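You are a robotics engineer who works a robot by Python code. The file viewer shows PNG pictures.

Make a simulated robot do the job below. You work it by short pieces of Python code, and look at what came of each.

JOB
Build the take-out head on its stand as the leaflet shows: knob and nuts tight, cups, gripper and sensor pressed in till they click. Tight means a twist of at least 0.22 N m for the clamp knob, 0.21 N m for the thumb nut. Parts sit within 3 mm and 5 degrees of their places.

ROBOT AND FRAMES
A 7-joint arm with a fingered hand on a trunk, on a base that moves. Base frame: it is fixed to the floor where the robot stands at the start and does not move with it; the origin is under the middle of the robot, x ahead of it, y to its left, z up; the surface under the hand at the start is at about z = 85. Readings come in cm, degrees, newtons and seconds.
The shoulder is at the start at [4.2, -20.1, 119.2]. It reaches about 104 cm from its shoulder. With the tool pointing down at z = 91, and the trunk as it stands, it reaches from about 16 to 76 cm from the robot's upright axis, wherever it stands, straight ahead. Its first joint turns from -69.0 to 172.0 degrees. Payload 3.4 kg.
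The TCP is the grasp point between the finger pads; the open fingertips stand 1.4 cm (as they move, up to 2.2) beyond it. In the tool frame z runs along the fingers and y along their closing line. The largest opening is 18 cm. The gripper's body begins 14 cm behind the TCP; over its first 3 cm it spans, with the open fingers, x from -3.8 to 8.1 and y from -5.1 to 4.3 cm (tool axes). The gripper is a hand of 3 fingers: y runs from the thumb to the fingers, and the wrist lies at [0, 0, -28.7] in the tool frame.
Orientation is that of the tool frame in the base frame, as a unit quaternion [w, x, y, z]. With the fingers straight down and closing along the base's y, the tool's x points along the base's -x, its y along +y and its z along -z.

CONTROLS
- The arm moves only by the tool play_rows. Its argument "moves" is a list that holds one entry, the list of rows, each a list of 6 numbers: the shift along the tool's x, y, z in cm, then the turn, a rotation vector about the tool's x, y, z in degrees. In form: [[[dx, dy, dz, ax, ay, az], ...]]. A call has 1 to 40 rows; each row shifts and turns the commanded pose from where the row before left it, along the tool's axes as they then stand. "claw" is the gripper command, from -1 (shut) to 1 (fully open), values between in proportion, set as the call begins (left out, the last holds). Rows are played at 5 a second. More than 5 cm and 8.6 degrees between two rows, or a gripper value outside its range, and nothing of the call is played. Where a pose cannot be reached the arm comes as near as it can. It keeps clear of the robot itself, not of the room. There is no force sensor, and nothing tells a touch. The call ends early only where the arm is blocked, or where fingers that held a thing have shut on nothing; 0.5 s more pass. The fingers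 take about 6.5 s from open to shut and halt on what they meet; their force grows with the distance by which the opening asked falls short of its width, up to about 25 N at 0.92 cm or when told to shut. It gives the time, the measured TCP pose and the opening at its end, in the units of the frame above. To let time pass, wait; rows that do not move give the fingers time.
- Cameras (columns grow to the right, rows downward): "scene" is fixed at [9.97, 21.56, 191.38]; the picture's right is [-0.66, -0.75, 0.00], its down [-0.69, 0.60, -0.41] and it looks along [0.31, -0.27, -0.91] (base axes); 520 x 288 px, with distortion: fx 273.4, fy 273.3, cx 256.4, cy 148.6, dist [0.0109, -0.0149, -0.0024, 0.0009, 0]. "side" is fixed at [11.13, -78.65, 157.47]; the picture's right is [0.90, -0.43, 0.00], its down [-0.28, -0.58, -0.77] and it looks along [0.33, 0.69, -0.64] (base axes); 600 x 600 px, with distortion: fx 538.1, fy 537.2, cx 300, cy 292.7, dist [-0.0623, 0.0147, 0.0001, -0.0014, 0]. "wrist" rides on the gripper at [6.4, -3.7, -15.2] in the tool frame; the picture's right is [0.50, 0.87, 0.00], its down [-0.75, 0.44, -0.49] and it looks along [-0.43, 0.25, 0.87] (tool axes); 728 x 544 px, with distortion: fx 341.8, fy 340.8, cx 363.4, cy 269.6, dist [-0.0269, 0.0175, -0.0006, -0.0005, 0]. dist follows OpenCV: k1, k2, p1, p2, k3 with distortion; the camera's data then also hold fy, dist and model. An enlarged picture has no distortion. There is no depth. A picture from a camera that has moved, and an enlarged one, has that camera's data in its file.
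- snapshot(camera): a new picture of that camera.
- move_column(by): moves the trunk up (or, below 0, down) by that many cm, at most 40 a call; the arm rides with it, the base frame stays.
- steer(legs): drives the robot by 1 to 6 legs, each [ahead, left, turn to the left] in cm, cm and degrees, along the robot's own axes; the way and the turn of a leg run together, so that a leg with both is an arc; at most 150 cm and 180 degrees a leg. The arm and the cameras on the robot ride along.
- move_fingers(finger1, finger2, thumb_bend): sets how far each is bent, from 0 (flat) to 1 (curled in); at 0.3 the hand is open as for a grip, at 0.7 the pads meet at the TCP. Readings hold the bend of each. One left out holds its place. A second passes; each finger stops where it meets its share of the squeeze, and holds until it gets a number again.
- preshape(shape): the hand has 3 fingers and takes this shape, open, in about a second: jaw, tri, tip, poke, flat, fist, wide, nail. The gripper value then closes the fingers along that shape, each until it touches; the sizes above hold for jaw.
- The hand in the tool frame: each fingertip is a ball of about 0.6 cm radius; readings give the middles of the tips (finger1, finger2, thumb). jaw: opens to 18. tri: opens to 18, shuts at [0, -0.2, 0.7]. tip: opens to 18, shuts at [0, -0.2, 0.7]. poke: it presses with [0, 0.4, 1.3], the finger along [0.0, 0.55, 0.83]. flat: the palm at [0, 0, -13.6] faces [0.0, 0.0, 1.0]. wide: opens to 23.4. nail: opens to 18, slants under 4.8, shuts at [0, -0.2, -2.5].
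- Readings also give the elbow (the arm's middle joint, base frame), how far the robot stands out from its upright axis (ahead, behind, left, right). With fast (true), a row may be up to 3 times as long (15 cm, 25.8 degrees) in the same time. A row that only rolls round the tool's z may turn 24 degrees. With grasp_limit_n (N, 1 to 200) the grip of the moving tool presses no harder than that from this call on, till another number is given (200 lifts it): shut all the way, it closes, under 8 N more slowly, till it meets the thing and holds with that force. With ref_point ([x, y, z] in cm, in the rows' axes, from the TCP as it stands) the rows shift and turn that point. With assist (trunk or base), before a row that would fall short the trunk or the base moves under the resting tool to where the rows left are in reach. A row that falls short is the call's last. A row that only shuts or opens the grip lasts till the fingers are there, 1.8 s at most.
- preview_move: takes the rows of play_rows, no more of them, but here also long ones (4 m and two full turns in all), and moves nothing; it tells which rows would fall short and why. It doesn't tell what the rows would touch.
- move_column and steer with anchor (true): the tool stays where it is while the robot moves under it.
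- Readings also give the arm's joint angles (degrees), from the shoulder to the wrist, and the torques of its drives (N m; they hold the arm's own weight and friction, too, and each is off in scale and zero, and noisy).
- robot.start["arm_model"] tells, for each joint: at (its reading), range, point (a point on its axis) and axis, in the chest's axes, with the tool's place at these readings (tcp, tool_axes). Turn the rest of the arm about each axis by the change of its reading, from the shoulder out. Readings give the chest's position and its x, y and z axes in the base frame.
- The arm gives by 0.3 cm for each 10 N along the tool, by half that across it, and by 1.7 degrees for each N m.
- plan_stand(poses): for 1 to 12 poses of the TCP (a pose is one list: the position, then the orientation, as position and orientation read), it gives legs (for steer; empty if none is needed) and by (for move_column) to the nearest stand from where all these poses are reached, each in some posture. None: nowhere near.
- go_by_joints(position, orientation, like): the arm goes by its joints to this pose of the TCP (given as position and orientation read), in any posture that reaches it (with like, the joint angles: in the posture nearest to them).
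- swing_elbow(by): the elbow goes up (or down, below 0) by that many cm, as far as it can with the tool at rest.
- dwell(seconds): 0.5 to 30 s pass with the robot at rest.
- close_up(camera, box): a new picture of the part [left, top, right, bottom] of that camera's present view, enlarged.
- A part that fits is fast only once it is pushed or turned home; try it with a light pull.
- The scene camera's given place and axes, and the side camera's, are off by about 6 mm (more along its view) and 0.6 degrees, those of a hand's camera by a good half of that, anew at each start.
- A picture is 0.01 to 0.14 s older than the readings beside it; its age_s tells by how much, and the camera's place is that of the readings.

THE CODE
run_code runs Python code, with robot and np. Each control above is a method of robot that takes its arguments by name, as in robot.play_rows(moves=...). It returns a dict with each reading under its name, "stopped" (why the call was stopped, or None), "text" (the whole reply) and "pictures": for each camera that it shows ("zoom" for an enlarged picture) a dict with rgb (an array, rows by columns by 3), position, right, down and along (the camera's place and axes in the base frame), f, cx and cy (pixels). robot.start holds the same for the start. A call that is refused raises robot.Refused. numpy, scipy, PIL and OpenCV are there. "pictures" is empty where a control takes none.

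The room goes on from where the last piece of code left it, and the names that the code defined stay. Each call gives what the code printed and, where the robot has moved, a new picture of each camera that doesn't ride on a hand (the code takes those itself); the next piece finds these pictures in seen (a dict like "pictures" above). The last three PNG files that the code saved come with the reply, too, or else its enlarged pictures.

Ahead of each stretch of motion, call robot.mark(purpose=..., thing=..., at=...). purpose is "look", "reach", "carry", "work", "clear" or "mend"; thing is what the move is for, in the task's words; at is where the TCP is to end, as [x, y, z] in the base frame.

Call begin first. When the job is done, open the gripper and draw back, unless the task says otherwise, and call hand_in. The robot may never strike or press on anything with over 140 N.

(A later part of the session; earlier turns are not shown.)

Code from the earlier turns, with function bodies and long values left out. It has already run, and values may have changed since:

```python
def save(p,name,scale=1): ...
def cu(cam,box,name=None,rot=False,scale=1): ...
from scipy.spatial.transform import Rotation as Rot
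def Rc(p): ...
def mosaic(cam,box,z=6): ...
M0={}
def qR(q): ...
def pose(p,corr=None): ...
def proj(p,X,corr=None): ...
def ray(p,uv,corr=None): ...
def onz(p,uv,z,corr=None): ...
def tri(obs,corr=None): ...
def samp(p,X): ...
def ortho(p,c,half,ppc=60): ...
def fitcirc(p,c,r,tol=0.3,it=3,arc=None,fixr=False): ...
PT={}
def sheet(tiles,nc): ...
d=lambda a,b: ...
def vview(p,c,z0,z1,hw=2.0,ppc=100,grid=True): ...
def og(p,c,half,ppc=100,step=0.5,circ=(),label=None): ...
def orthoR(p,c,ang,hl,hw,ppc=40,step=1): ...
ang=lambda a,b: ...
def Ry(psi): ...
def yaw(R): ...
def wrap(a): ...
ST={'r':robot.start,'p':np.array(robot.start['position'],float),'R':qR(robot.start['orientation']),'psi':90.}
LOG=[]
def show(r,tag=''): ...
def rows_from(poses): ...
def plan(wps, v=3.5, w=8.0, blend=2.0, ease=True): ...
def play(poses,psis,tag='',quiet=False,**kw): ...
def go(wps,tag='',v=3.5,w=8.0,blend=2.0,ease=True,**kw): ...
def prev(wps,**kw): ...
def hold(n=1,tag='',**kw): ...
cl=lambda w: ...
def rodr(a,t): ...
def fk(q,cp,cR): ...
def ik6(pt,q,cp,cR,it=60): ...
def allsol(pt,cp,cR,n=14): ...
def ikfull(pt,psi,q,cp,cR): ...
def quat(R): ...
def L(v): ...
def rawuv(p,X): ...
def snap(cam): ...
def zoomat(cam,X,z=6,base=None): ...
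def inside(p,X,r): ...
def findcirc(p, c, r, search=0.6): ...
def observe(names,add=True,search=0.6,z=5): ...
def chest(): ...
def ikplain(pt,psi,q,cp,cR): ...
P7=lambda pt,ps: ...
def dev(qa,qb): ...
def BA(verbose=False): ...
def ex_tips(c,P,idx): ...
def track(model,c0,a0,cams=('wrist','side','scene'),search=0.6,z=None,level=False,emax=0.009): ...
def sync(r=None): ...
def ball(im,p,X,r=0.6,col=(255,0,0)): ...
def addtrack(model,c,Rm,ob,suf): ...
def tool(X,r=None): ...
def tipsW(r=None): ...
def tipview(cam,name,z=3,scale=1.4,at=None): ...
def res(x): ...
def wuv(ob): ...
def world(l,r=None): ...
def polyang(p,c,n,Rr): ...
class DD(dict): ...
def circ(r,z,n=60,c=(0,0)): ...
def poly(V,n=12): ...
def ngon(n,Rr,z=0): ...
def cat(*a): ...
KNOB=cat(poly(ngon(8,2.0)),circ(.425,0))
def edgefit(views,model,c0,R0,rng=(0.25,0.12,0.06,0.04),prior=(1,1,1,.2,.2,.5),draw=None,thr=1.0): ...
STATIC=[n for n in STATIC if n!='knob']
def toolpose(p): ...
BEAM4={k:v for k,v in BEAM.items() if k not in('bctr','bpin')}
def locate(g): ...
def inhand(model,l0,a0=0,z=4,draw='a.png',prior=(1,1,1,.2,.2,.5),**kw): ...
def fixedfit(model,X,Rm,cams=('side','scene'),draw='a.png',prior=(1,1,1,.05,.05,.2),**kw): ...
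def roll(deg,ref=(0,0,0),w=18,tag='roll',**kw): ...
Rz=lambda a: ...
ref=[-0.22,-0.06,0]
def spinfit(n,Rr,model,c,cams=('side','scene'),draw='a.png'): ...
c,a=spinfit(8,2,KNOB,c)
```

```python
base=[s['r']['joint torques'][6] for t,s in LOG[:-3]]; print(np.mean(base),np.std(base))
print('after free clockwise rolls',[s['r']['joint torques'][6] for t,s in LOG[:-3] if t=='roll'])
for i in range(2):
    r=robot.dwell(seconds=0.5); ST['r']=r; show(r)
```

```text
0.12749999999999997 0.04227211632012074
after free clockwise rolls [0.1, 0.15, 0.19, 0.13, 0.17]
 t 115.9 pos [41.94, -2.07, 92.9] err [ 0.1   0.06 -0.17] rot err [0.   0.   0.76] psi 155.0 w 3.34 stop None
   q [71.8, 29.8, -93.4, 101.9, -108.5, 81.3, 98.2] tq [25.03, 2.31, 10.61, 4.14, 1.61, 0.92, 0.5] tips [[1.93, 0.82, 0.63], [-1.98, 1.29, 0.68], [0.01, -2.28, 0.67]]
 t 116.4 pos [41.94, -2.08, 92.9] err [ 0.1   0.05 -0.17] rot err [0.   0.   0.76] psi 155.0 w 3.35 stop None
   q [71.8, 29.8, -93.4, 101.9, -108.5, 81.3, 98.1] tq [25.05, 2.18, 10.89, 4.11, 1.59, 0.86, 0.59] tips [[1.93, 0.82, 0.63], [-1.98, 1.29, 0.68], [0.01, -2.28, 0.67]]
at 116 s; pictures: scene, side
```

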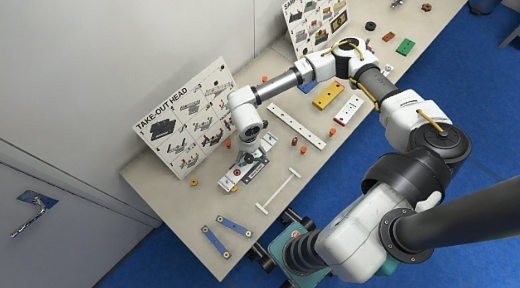

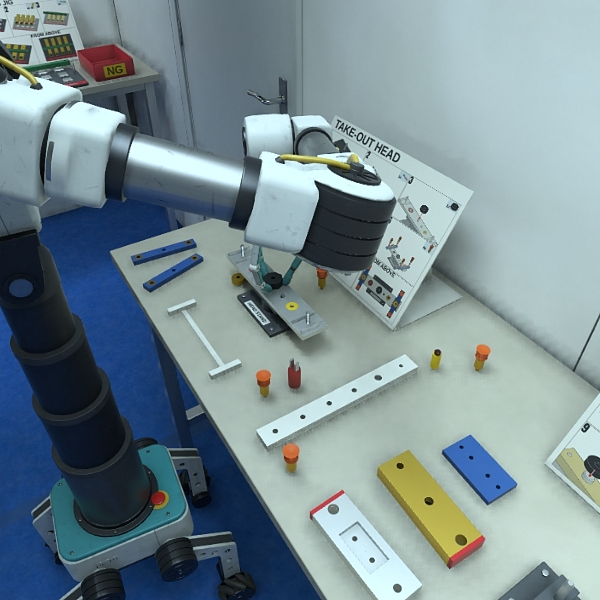

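```python
robot.mark(purpose='clear',thing='clamp knob',at=L(ST['p']+[-2,2,5]))
hold(1,'open',claw=cl(5.2))
p0=ST['p'].copy()
go([(p0+[0,0,3],ST['psi']),([39.5,1.5,98.5],180)],'up',v=2.0)
cb,Rb,ob=track(BEAM4,np.r_[PT['stud'][:2],90.95],96.6,search=0.3,level=True); print(cb-PT['stud'])
addtrack(BEAM4,cb,Rb,ob,'4')
STATIC=[n for n in STATIC if n!='stud']
g=observe(STATIC,z=3.5); BA()
STATIC+=[n for n in ['yel4','red4','sR4','sL4'] if n in PT]
cb=(PT['yel4']+PT['red4'])/2-[0,0,.03]; BA_=ang(PT['sR4'],PT['sL4']); U=np.array([np.cos(np.radians(BA_)),np.sin(np.radians(BA_)),0]); V=np.array([U[1],-U[0],0])
uvz=lambda X:np.stack([(np.asarray(X)-cb)@U,(np.asarray(X)-cb)@V,np.asarray(X)[...,2]],-1)
B=lambda u,v,z:np.r_[(cb+u*U+v*V)[:2],z]
print(cb,BA_,'nutA',uvz(PT['nutA']),PT['sL4'],PT['sR4'])
save(mosaic('side',[150,225,330,370]),'a.png'); save(snap('wrist'),'b.png')
```

```text
open t 118.6 pos [41.8, -2.21, 93.0] err [-0.04 -0.08 -0.07] rot err [ 0.06 -0.1  -0.  ] psi 155.0 w 5.15 stop None
   q [71.9, 29.7, -93.3, 101.6, -108.3, 81.5, 98.7] tq [21.32, 0.05, 8.63, 3.54, 0.94, -0.11, 0.13] tips [[2.75, 1.57, 0.73], [-2.77, 1.62, 0.71], [-0.09, -3.31, 0.81]]
up t 120.5 pos [39.72, 1.48, 98.47] err [ 0.22 -0.02 -0.03] rot err [-0.08  0.24 -0.16] psi 180.0 w 5.15 stop None
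   q [77.6, 25.1, -93.3, 105.4, -103.3, 85.0, 81.4] tq [22.22, -0.62, 8.73, 2.99, 1.01, 0.05, 0.09] tips [[2.75, 1.57, 0.73], [-2.77, 1.62, 0.71], [-0.09, -3.31, 0.81]]
centre [41.98 -2.13 90.96] angle 96.86 slope -0.00
   [('red', 'wrist', [-0.09, -0.02]), ('sL', 'wrist', [-0.1, 0.01]), ('yel', 'side', [-0.0, 0.0]), ('red', 'side', [0.0, -0.02]), ('sR', 'side', [-0.0, -0.01]), ('yel', 'scene', [0.01, -0.01]), ('red', 'scene', [0.01, 0.0]), ('sR', 'scene', [0.0, -0.0]), ('sL', 'scene', [-0.0, 0.01])]
[-0.08076003 -0.02809859 -1.61592558]
seen {'pin': [-0.09, -0.04], 'a1f': [-0.13, 0.04], 'a1n': [-0.14, 0.01], 'a2f': [-0.14, 0.08], 'a2n': [-0.17, 0.05], 'a1c': [-0.14, 0.02], 'a2c': [-0.15, 0.06], 'c1': [-0.06, -0.02]}
scene [-0.24 -0.03 -0.62] [-0.37 -0.04 -0.16] sd [0.12 0.09 0.07]
side [-0.12 -0.25 -0.35] [0.23 0.03 0.29] sd [0.12 0.06 0.07]
wrist [-0.43  0.09  0.15] [0.26 0.17 0.02] sd [0.02 0.03 0.05]
 view 11.2 [-0.02 -0.06  0.08] [ 0.02 -0.01  0.01]
 view 13.1 [-0.04 -0.02  0.08] [ 0.02  0.01 -0.09]
 view 19.1 [-0.03  0.07  0.04] [0.04 0.03 0.03]
 view 22.5 [ 0.04 -0.04 -0.06] [-0.04 -0.04 -0.02]
 view 60.3 [-0.03  0.04  0.03] [ 0.05 -0.02  0.09]
 view 64.2 [ 0.05 -0.05 -0.08] [-0.16 -0.01  0.06]
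 view 71.2 [-0.05 -0.   -0.06] [ 0.05  0.09 -0.03]
 view 120.5 [ 0.09  0.06 -0.04] [-0.07  0.02 -0.02]
resid 0.27 [('a2n', 60.3, 2.3), ('a1n', 19.1, 1.4), ('c1', 'scene', 1.2), ('stud', 'side', 1.1)]
[41.97857505 -2.14063485 90.9632759 ] 96.85509397368158 nutA [11.602956   -2.03423044 86.58679229] [40.48290367 10.28390533 93.65463783] [ 43.46839531 -14.55004844  93.67210261]
at 120 s; pictures: scene, side, a.png, b.png
```

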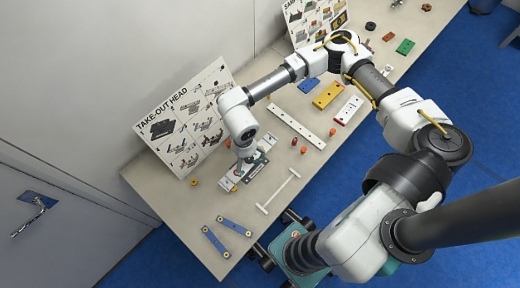

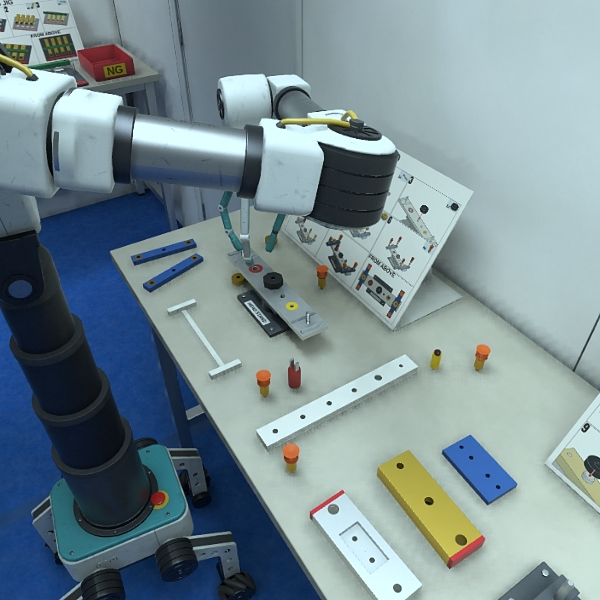

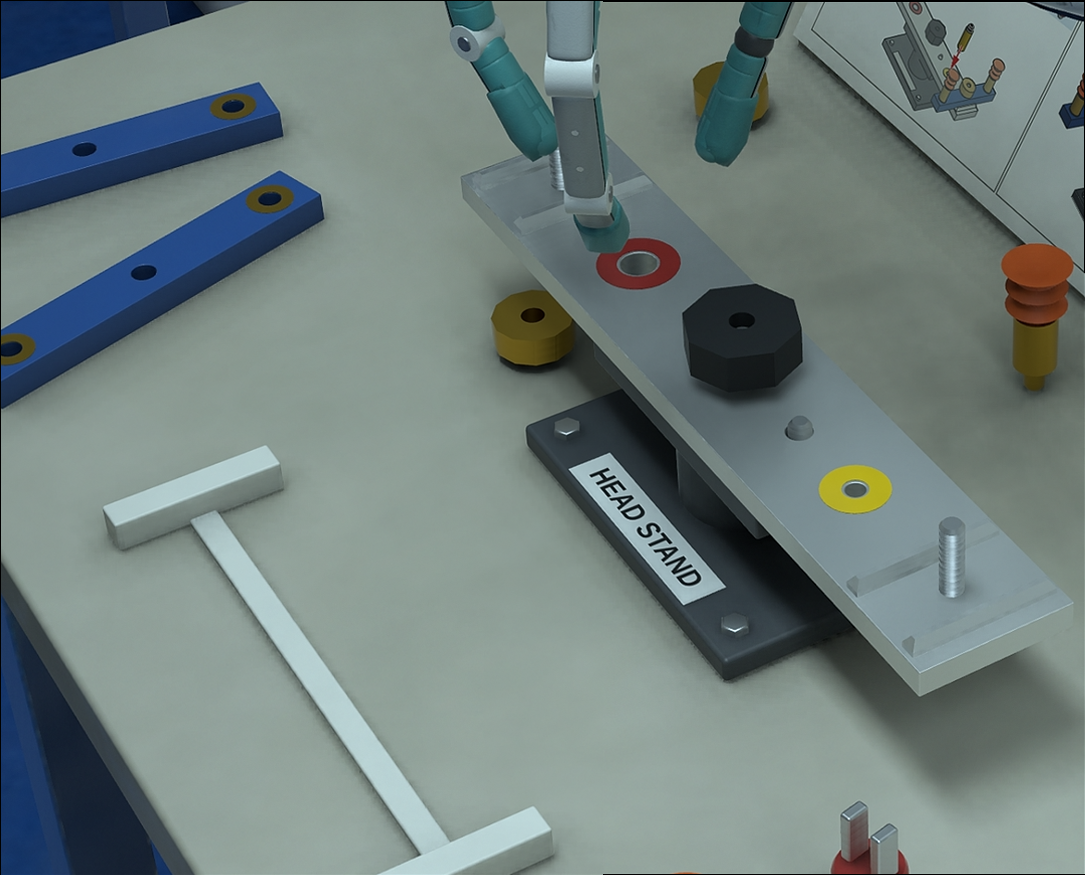

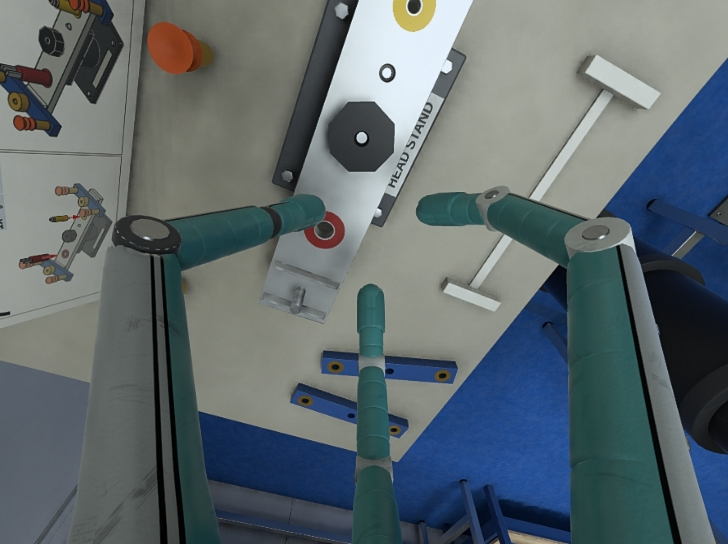

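```python
robot.mark(purpose='reach',thing='thumb nut under the beam',at=L(B(11.6,-0.5,87.2)))
r=robot.move_fingers(finger1=0.585,finger2=0.585,thumb_bend=0.12); ST['r']=r; show(r); print(r['bend'])
psi=BA_+90; tilt=-25*U   # wrist leans toward the robot
Rt=Rot.from_rotvec(np.radians(tilt)).as_matrix()@Ry(psi); print(Rt[:,2])
ft=np.array(r['fingertips']); mid=ft[:2].mean(0); mid[0]=0
tcp_for=lambda v,z,u=11.6:B(u,v,z)-Rt@mid
for v_,z_ in [(-5.2,92),(-5.0,86),(-1.6,86),(-8,86)]:
    print(v_,z_,tcp_for(v_,z_).round(1),uvz(tcp_for(v_,z_)+ft@Rt.T).round(1).tolist())
pv=prev([(tcp_for(-5.2,94),psi,tilt),(tcp_for(-5,86),psi,tilt),(tcp_for(-1.6,86),psi,tilt),(tcp_for(-8,86),psi,tilt),(tcp_for(-8,86,4.5),psi,tilt)])
p=tipview('side','b.png',3,1.5); save(snap('wrist'),'a.png')
```

```text
t 121.8 pos [39.71, 1.5, 98.47] err [ 0.21  0.   -0.03] rot err [-0.08  0.24 -0.16] psi 180.0 w 9.57 stop None
   q [77.5, 25.1, -93.3, 105.3, -103.2, 85.0, 81.4] tq [21.62, -0.34, 8.34, 2.91, 0.96, -0.1, 0.15] tips [[2.91, 1.69, 0.72], [-2.9, 1.61, 0.71], [0.04, -8.99, 0.36]]
[0.58, 0.58, 0.37]
[ 0.41959705  0.05044317 -0.90630779]
-5.2 92 [36.6  8.9 93.3] [[8.7, -5.2, 92.0], [14.5, -5.2, 92.0], [11.6, 4.3, 96.8]]
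-5.0 86 [36.8  8.9 87.3] [[8.7, -5.0, 86.0], [14.5, -5.0, 86.0], [11.6, 4.5, 90.8]]
-1.6 86 [40.2  9.3 87.3] [[8.7, -1.6, 86.0], [14.5, -1.6, 86.0], [11.6, 7.9, 90.8]]
-8 86 [33.8  8.6 87.3] [[8.7, -8.0, 86.0], [14.5, -8.0, 86.0], [11.6, 1.5, 90.8]]
12 every row is in reach
fingertips at the last pose, as now bent (base frame): [[33.9, -1.6, 85.9], [33.2, 4.2, 86.0], [43.0, 2.5, 90.7]]
at 122 s; pictures: scene, side, b.png, a.png
```

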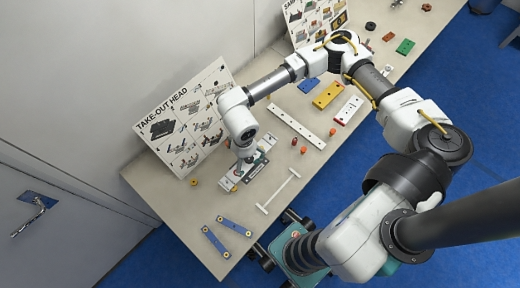

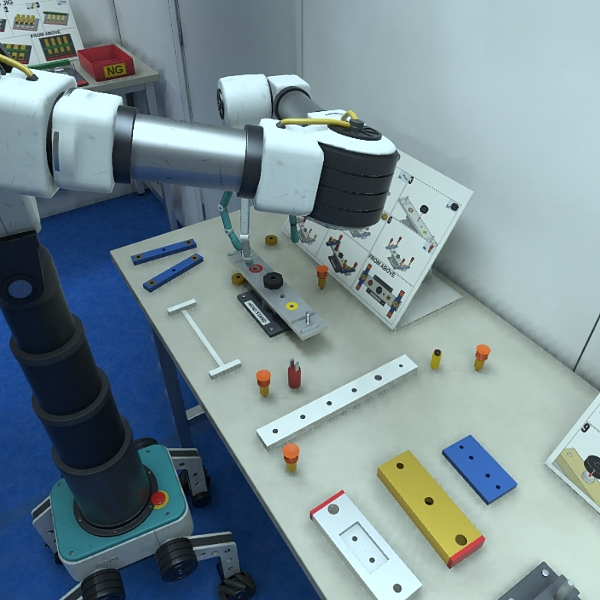

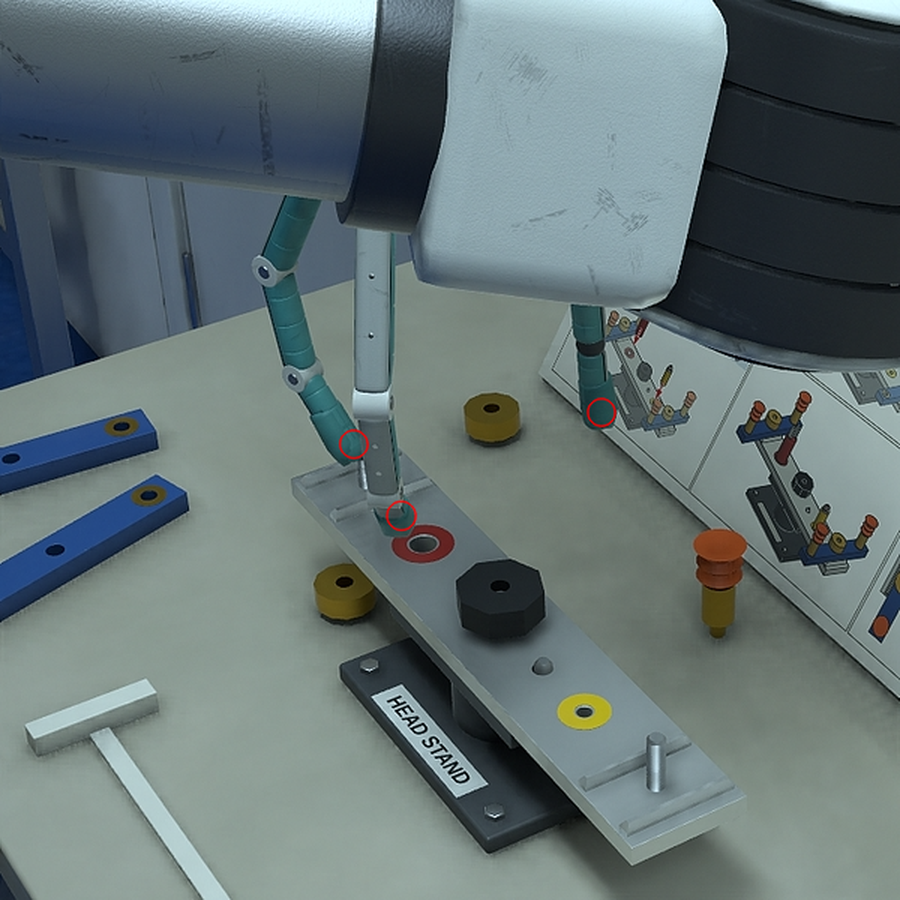

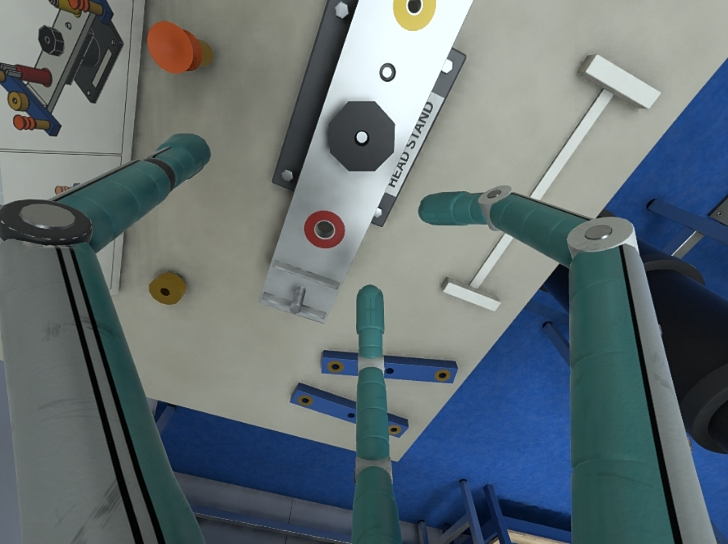

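```python
go([(tcp_for(-4.8,96.5,11),psi,tilt*0.9),(tcp_for(-4.8,93),psi,tilt)],'lean',v=2.0,w=6)
print(ST['r']['bend'],uvz(tipsW()).round(2))
g=observe(STATIC,z=3.5); Tt=locate(g)
p=tipview('side','b.png',3,1.5); save(snap('wrist'),'a.png')
```

```text
lean t 123.9 pos [37.09, 8.95, 94.32] err [ 0.08  0.   -0.03] rot err [-0.41  0.09  0.2 ] psi 186.9 w 12.67 stop None
   q [75.5, 10.5, -103.5, 116.6, -134.6, 88.5, 103.8] tq [18.51, -1.39, 7.66, 3.74, 0.49, -0.03, 0.19] tips [[2.91, 1.69, 0.72], [-2.9, 1.61, 0.71], [-0.02, -12.14, -0.49]]
[0.58, 0.58, 0.15] [[ 8.67 -4.75 92.98]
 [14.48 -4.7  92.98]
 [11.69  7.28 99.87]]
seen {'nutB': [-0.15, -0.1], 'a1f': [-0.11, -0.08], 'a1n': [-0.13, -0.09], 'a2f': [-0.13, -0.1], 'a2n': [-0.14, -0.1], 'a1c': [-0.13, -0.09], 'red4': [-0.1, -0.07], 'sL4': [-0.09, -0.07]}
true TCP [37.09  8.76 94.35] true-reading [ 0.09  0.07 -0.  ] true-cmd [ 0.08 -0.18  0.  ] rot true-cmd [-0.3   0.05  0.26] worst 1.3
at 124 s; pictures: scene, side, b.png, a.png
```

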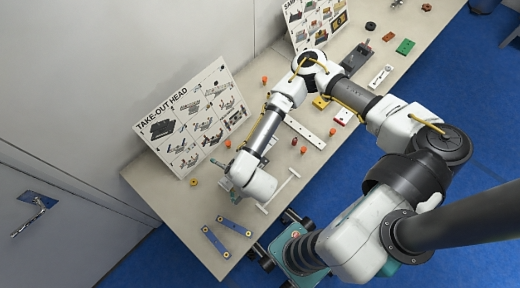

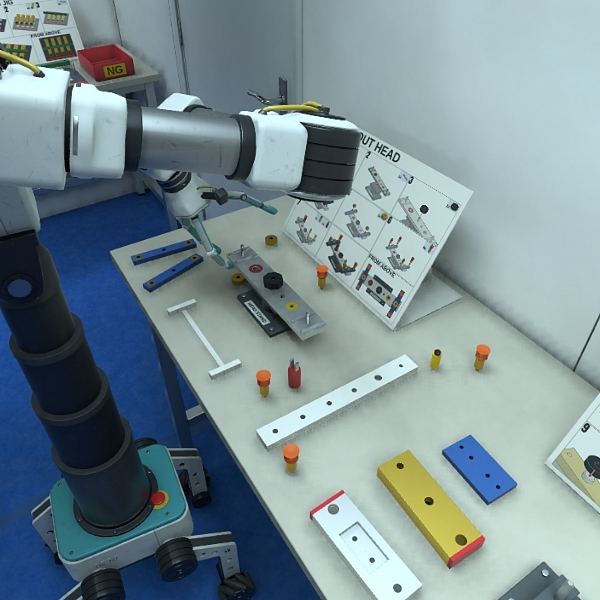

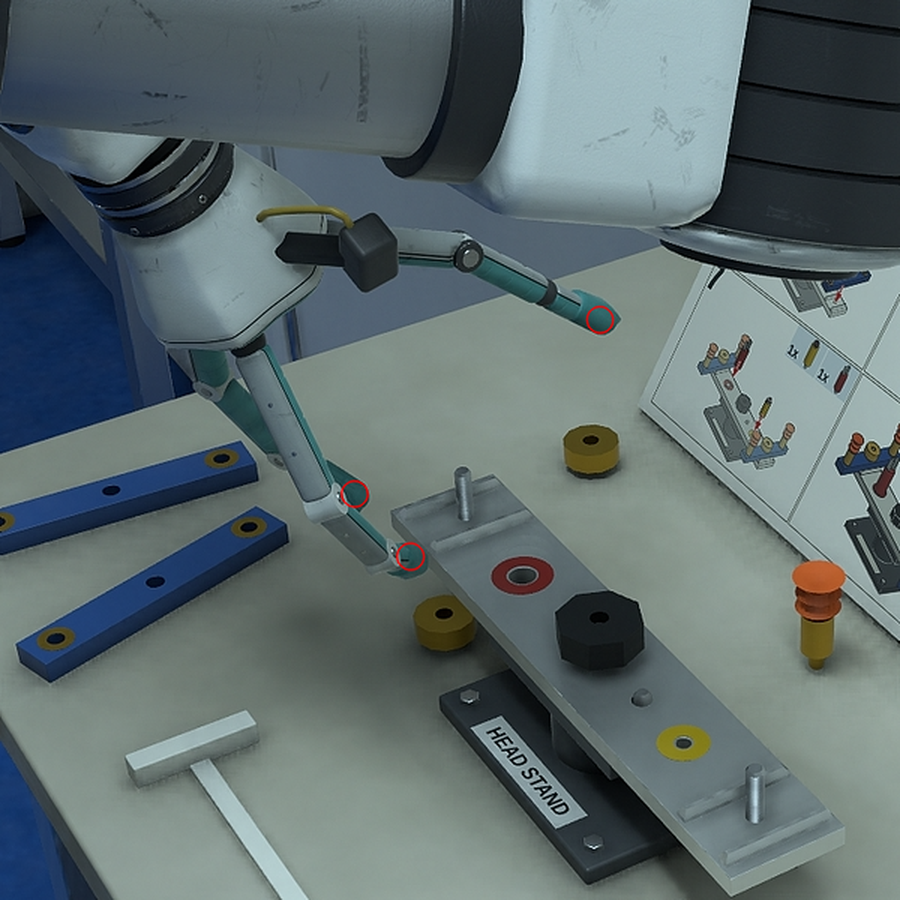

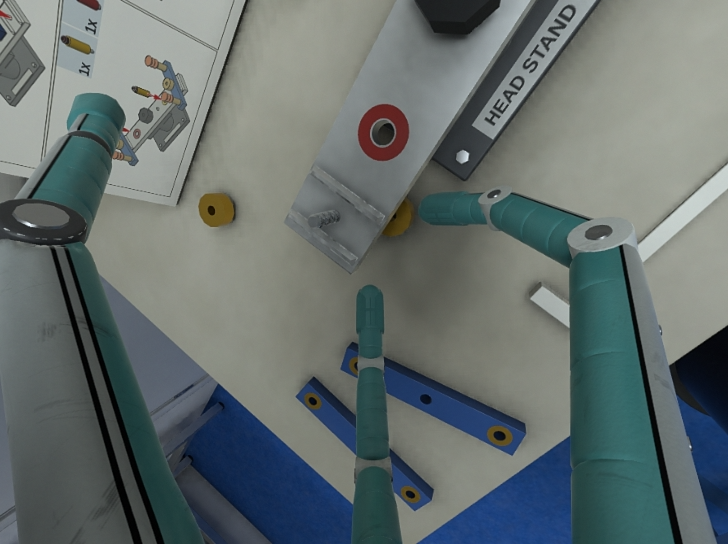

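```python
e=Tt-ST['p']
go([(tcp_for(-4.6,87.5)-e,psi,tilt),(tcp_for(-3.2,86.0)-e,psi,tilt),(tcp_for(-1.7,85.97)-e,psi,tilt)],'in',v=1.0,blend=1.5)
print(uvz(tipsW()).round(2))
p=tipview('side','b.png',6,1.5,at=PT['nutA']+[-1,0,2]); p=tipview('wrist','a.png',2.5,at=PT['nutA'])
```

```text
in t 126.5 pos [39.9, 9.53, 87.21] err [-0.11  0.03 -0.1 ] rot err [-0.33  0.18  0.22] psi 186.9 w 12.67 stop None
   q [70.8, 9.9, -107.7, 106.5, -140.0, 80.4, 100.5] tq [20.22, -1.45, 8.31, 4.26, 0.54, -0.08, 0.07] tips [[2.91, 1.69, 0.72], [-2.9, 1.61, 0.71], [-0.02, -12.14, -0.49]]
[[ 8.91 -1.89 85.86]
 [14.72 -1.85 85.87]
 [11.93 10.15 92.74]]
at 127 s; pictures: scene, side, b.png, a.png
```

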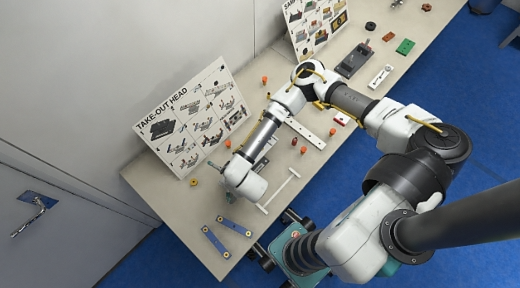

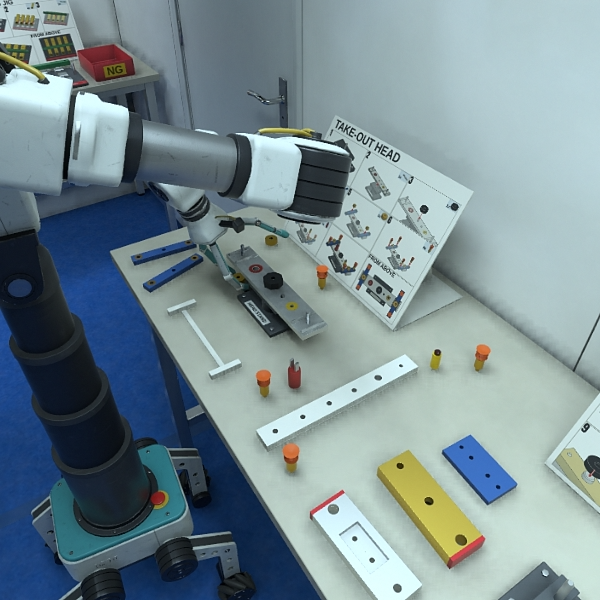

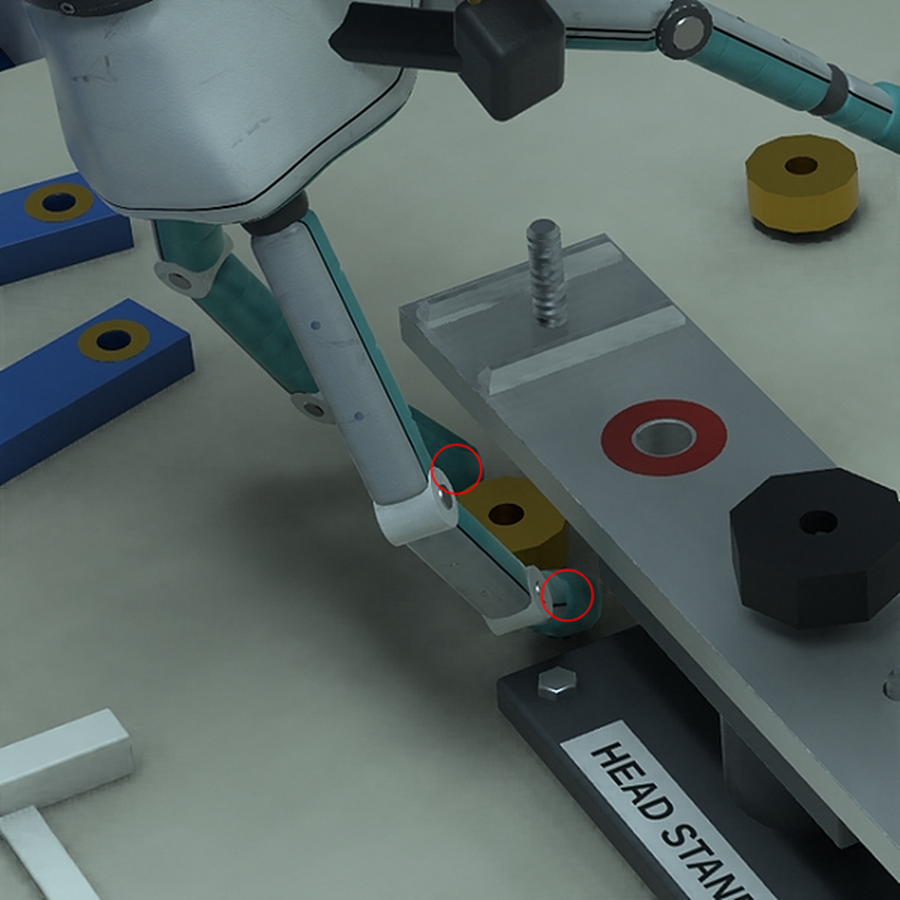

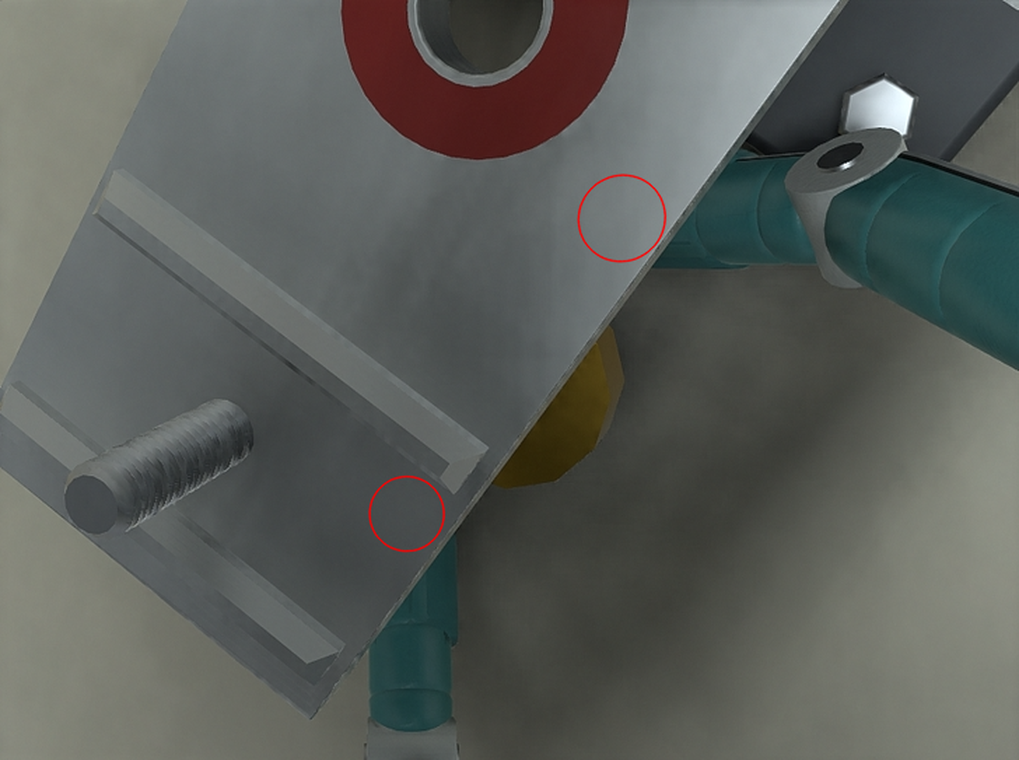

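```python
r=robot.move_fingers(finger1=0.648,finger2=0.648); ST['r']=r; show(r); print(r['bend'],uvz(tipsW()).round(2))
p=tipview('side','c.png',6,1.2,at=PT['nutA']+[-1,0,2])
robot.mark(purpose='work',thing='thumb nut, drawn out from under the beam',at=L(ST['p']-3.5*V))
go([(ST['p']-3.5*V-[0,0,0.1],psi,tilt)],'pull',v=0.6)
print(uvz(tipsW()).round(2))
p=tipview('side','b.png',6,1.5,at=PT['nutA']+[-3,0,2]); p=tipview('wrist','a.png',2.5,at=PT['nutA']-3.5*V)
```

```text
t 127.9 pos [39.93, 9.54, 87.22] err [-0.08  0.04 -0.09] rot err [-0.41  0.09  0.2 ] psi 186.9 w 11.76 stop None
   q [70.8, 9.9, -107.7, 106.6, -140.1, 80.4, 100.6] tq [19.18, -2.36, 7.96, 4.37, 0.56, 0.01, 0.14] tips [[1.71, 0.92, 0.66], [-1.79, 0.99, 0.68], [-0.02, -12.14, -0.49]]
[0.64, 0.64, 0.15] [[10.12 -1.19 86.25]
 [13.62 -1.26 86.17]
 [11.94 10.17 92.77]]
pull t 129.9 pos [36.48, 9.05, 87.07] err [-0.06 -0.03 -0.14] rot err [-0.25  0.1   0.24] psi 186.9 w 11.77 stop None
   q [69.2, 9.6, -108.6, 110.9, -142.4, 83.9, 104.4] tq [16.78, -2.68, 6.81, 5.22, 0.85, 0.01, 0.15] tips [[1.8, 0.97, 0.69], [-1.8, 0.86, 0.67], [-0.02, -12.14, -0.49]]
[[ 9.96 -4.71 86.04]
 [13.56 -4.63 86.09]
 [11.85  6.68 92.62]]
at 130 s; pictures: scene, side, c.png, b.png, a.png
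```

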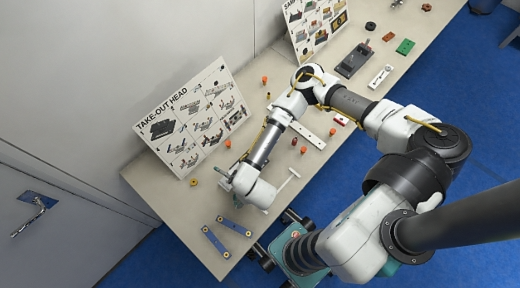

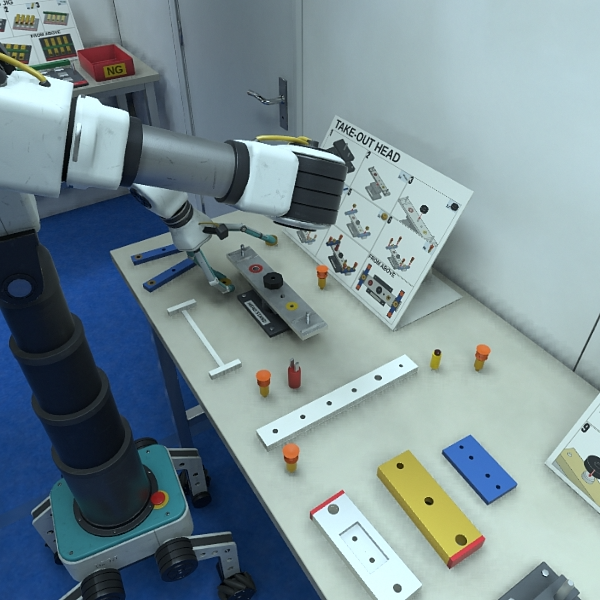

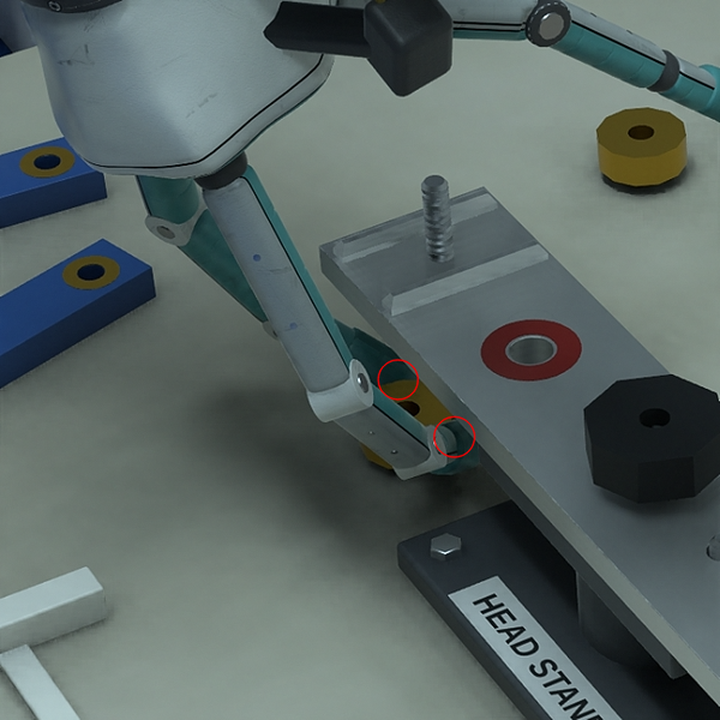

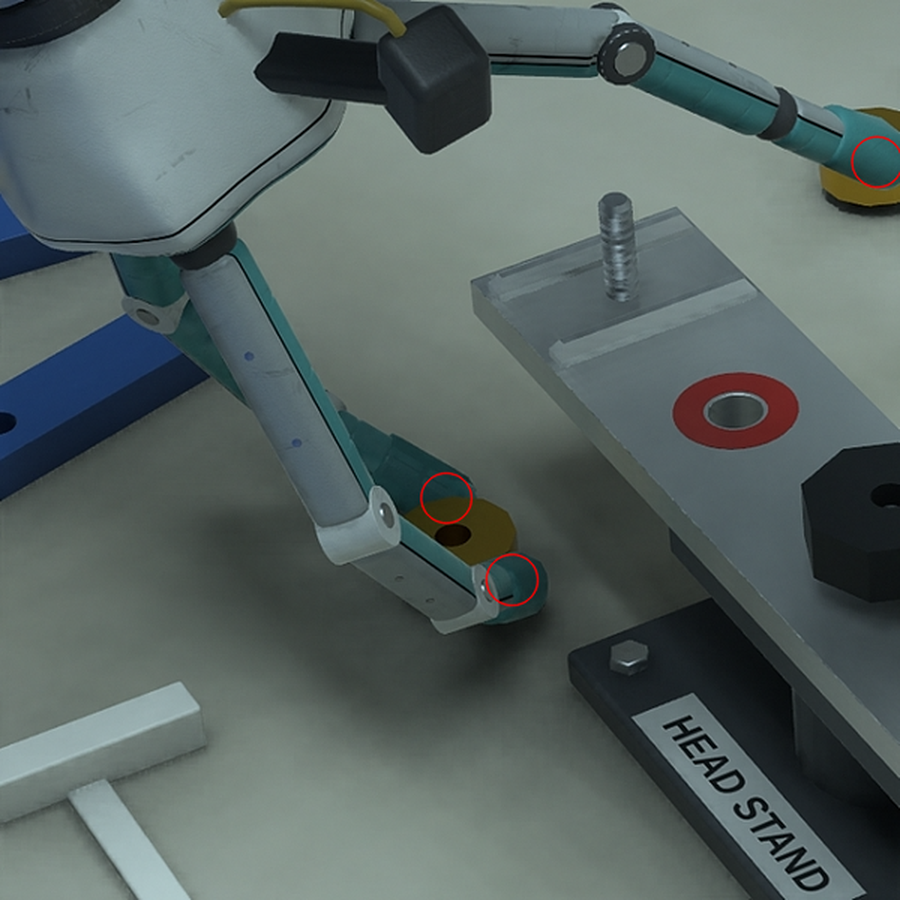

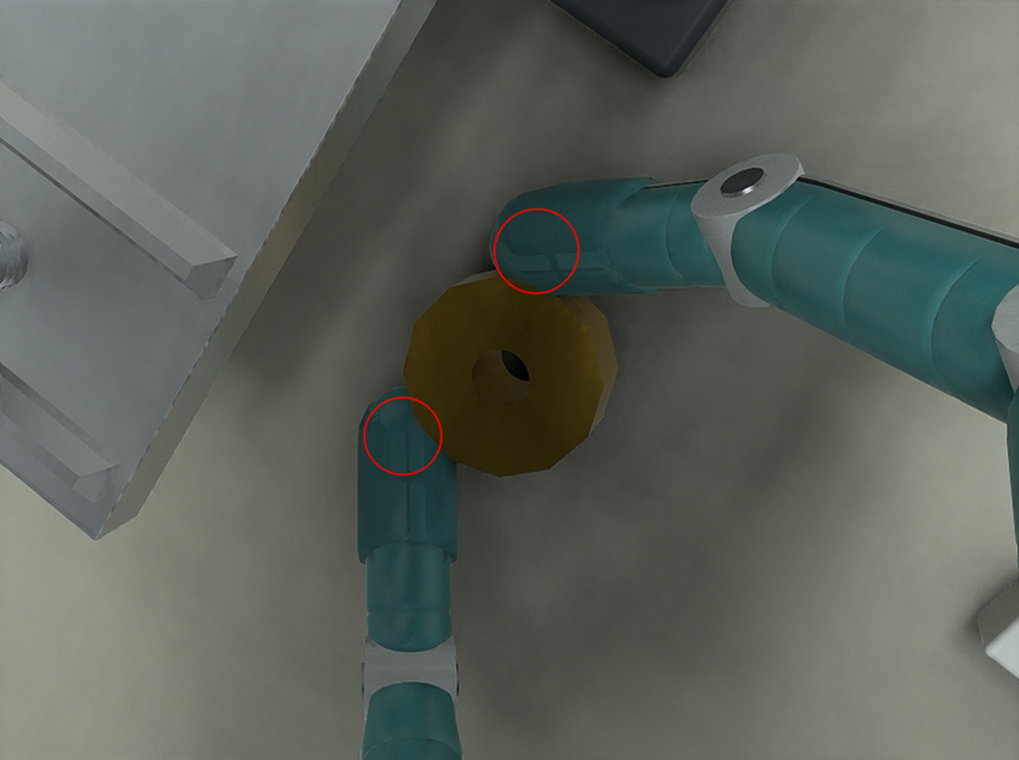

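```python
p0=ST['p'].copy(); p1=p0-6.3*U-3.3*V
robot.mark(purpose='work',thing='thumb nut, drawn out from under the beam',at=L(p1))
go([(p0-1.2*U-2.0*V,psi,tilt),(p1,psi,tilt)],'slide',v=0.7)
robot.mark(purpose='clear',thing='thumb nut',at=L(p1+[0,0,8]))
r=robot.move_fingers(finger1=0.585,finger2=0.585); ST['r']=r; show(r); print(r['bend'],uvz(tipsW()).round(2))
X=B(5.4,-8.9,86.58)
p=tipview('side','b.png',5,1.5,at=X); p=tipview('wrist','a.png',2.5,at=X)
a1=ang(PT['a1n'],PT['a1f']); a2=ang(PT['a2n'],PT['a2f']); print(a1,a2,PT['a1c'],PT['a2c'])
save(np.vstack([orthoR(M0[k],PT[n],a,8.5,2,80,0.5) for k in ('scene','side') for n,a in (('a1c',a1),('a2c',a2))]),'c.png')
```

```text
slide t 132.8 pos [34.11, 2.32, 87.04] err [ 0.1  -0.11 -0.17] rot err [-0.25  0.1   0.24] psi 186.9 w 11.82 stop None
   q [70.0, 17.8, -112.3, 121.1, -146.1, 84.5, 107.5] tq [17.92, -0.6, 6.22, 5.16, 0.55, 0.15, 0.11] tips [[1.7, 1.05, 0.7], [-1.67, 1.0, 0.68], [-0.02, -12.14, -0.49]]
 t 133.8 pos [34.09, 2.29, 87.09] err [ 0.08 -0.14 -0.12] rot err [-0.25  0.1   0.24] psi 186.9 w 12.63 stop None
   q [70.0, 17.8, -112.3, 121.2, -146.0, 84.6, 107.5] tq [17.54, -0.33, 6.63, 5.23, 0.64, -0.15, 0.05] tips [[2.74, 1.72, 0.69], [-3.02, 1.72, 0.69], [-0.02, -12.14, -0.49]]
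[0.58, 0.58, 0.15] [[ 2.59 -8.56 85.75]
 [ 8.35 -8.59 85.73]
 [ 5.43  3.5  92.64]]
22.970098459687115 2.373915587334918 [26.83135785 18.33454928 86.16689025] [26.91526362 27.00050999 86.16620232]
at 134 s; pictures: scene, side, b.png, a.png, c.png
```

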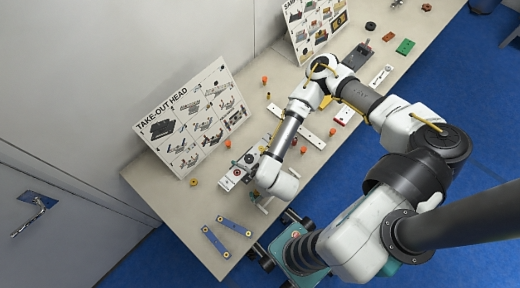

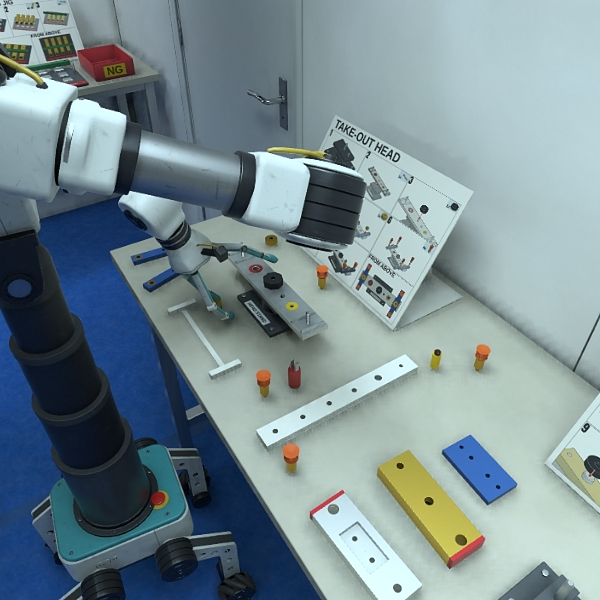

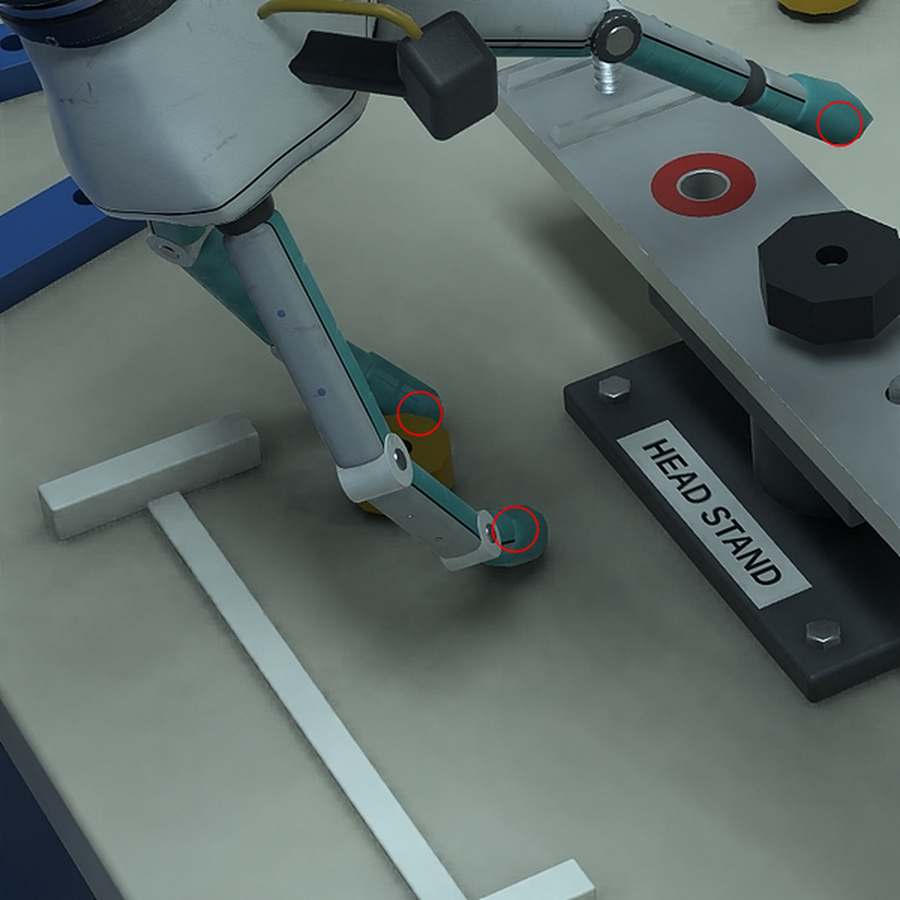

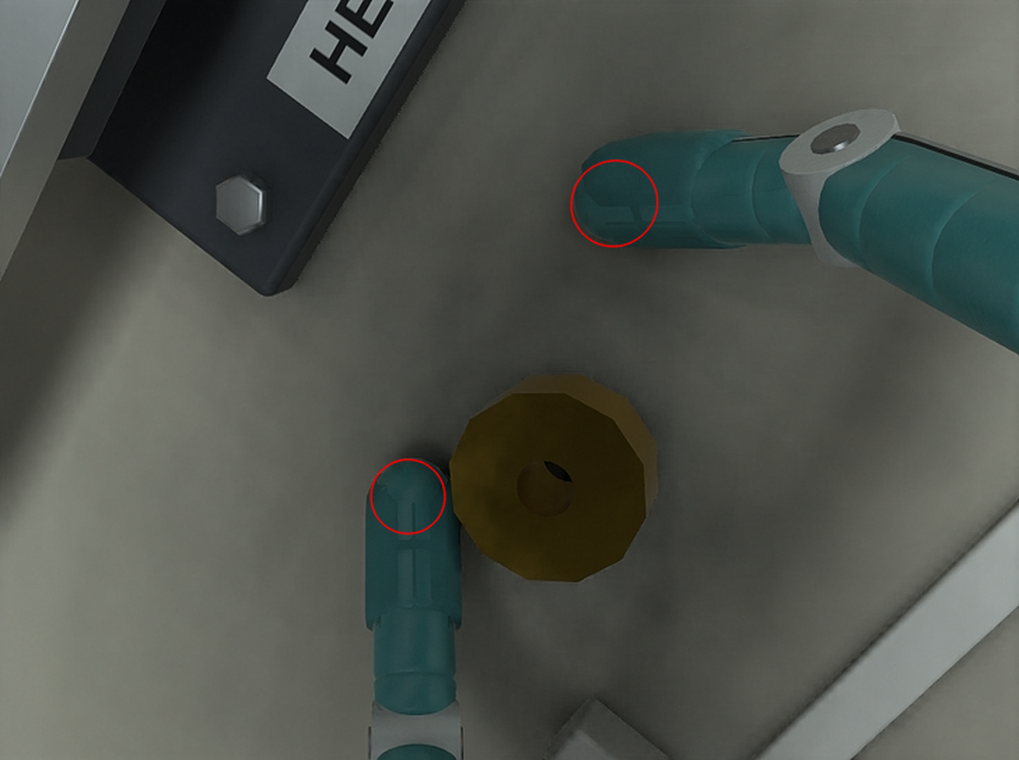

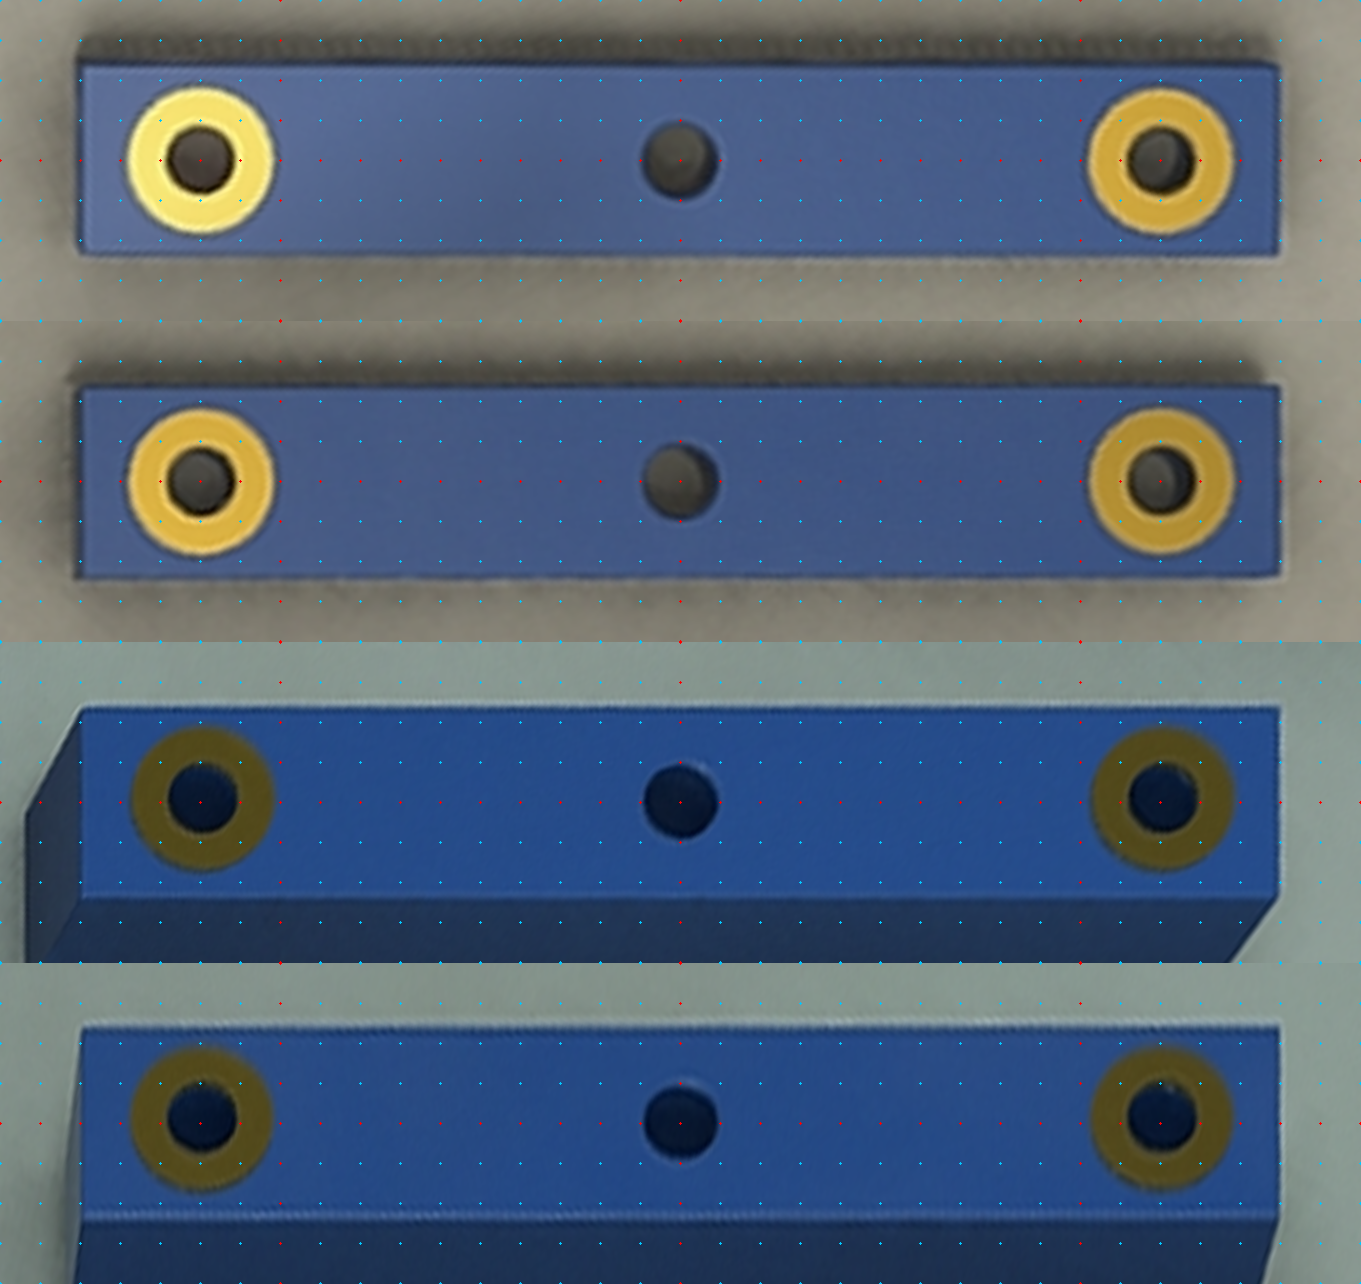

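```python
ARM={'n':([-6,0,0.03],.9),'c':([0,0,0],.47),'f':([6,0,0.03],.9)}
p0=ST['p'].copy()
go([(p0+[0,0,8]+1.2*U+0.5*V,psi+8,tilt*0.85)],'rise',v=2.5,quiet=True)
psi=a1+270; ac=PT['a1c'].copy(); gp=ac+Ry(psi)[:,1]*0.65
robot.mark(purpose='reach',thing='first cross arm',at=L([gp[0],gp[1],86.5]))
wp=[([31,10,98],235,tilt*0.3),([gp[0],gp[1],93],psi-10),([gp[0],gp[1],89],psi)]
pv=prev(wp+[([gp[0],gp[1],86.4],psi)])
assert not pv['would fall short']
go(wp,'toarm',v=2.5,w=7,claw=cl(5.6))
g=observe(STATIC,z=3.5); Tt=locate(g)
p=tipview('side','b.png',5,1.3); p=tipview('wrist','a.png',2,1.2)
```

```text
16 every row is in reach
fingertips at the last pose, as now bent (base frame): [[30.3, 17.2, 85.6], [25.1, 14.9, 85.6], [22.4, 28.8, 86.7]]
Traceback (most recent call last):
  File "code70", line 9, in <module>
    assert not pv['would fall short']
               ~~^^^^^^^^^^^^^^^^^^^^
KeyError: 'would fall short'
at 136 s; pictures: scene, side
```

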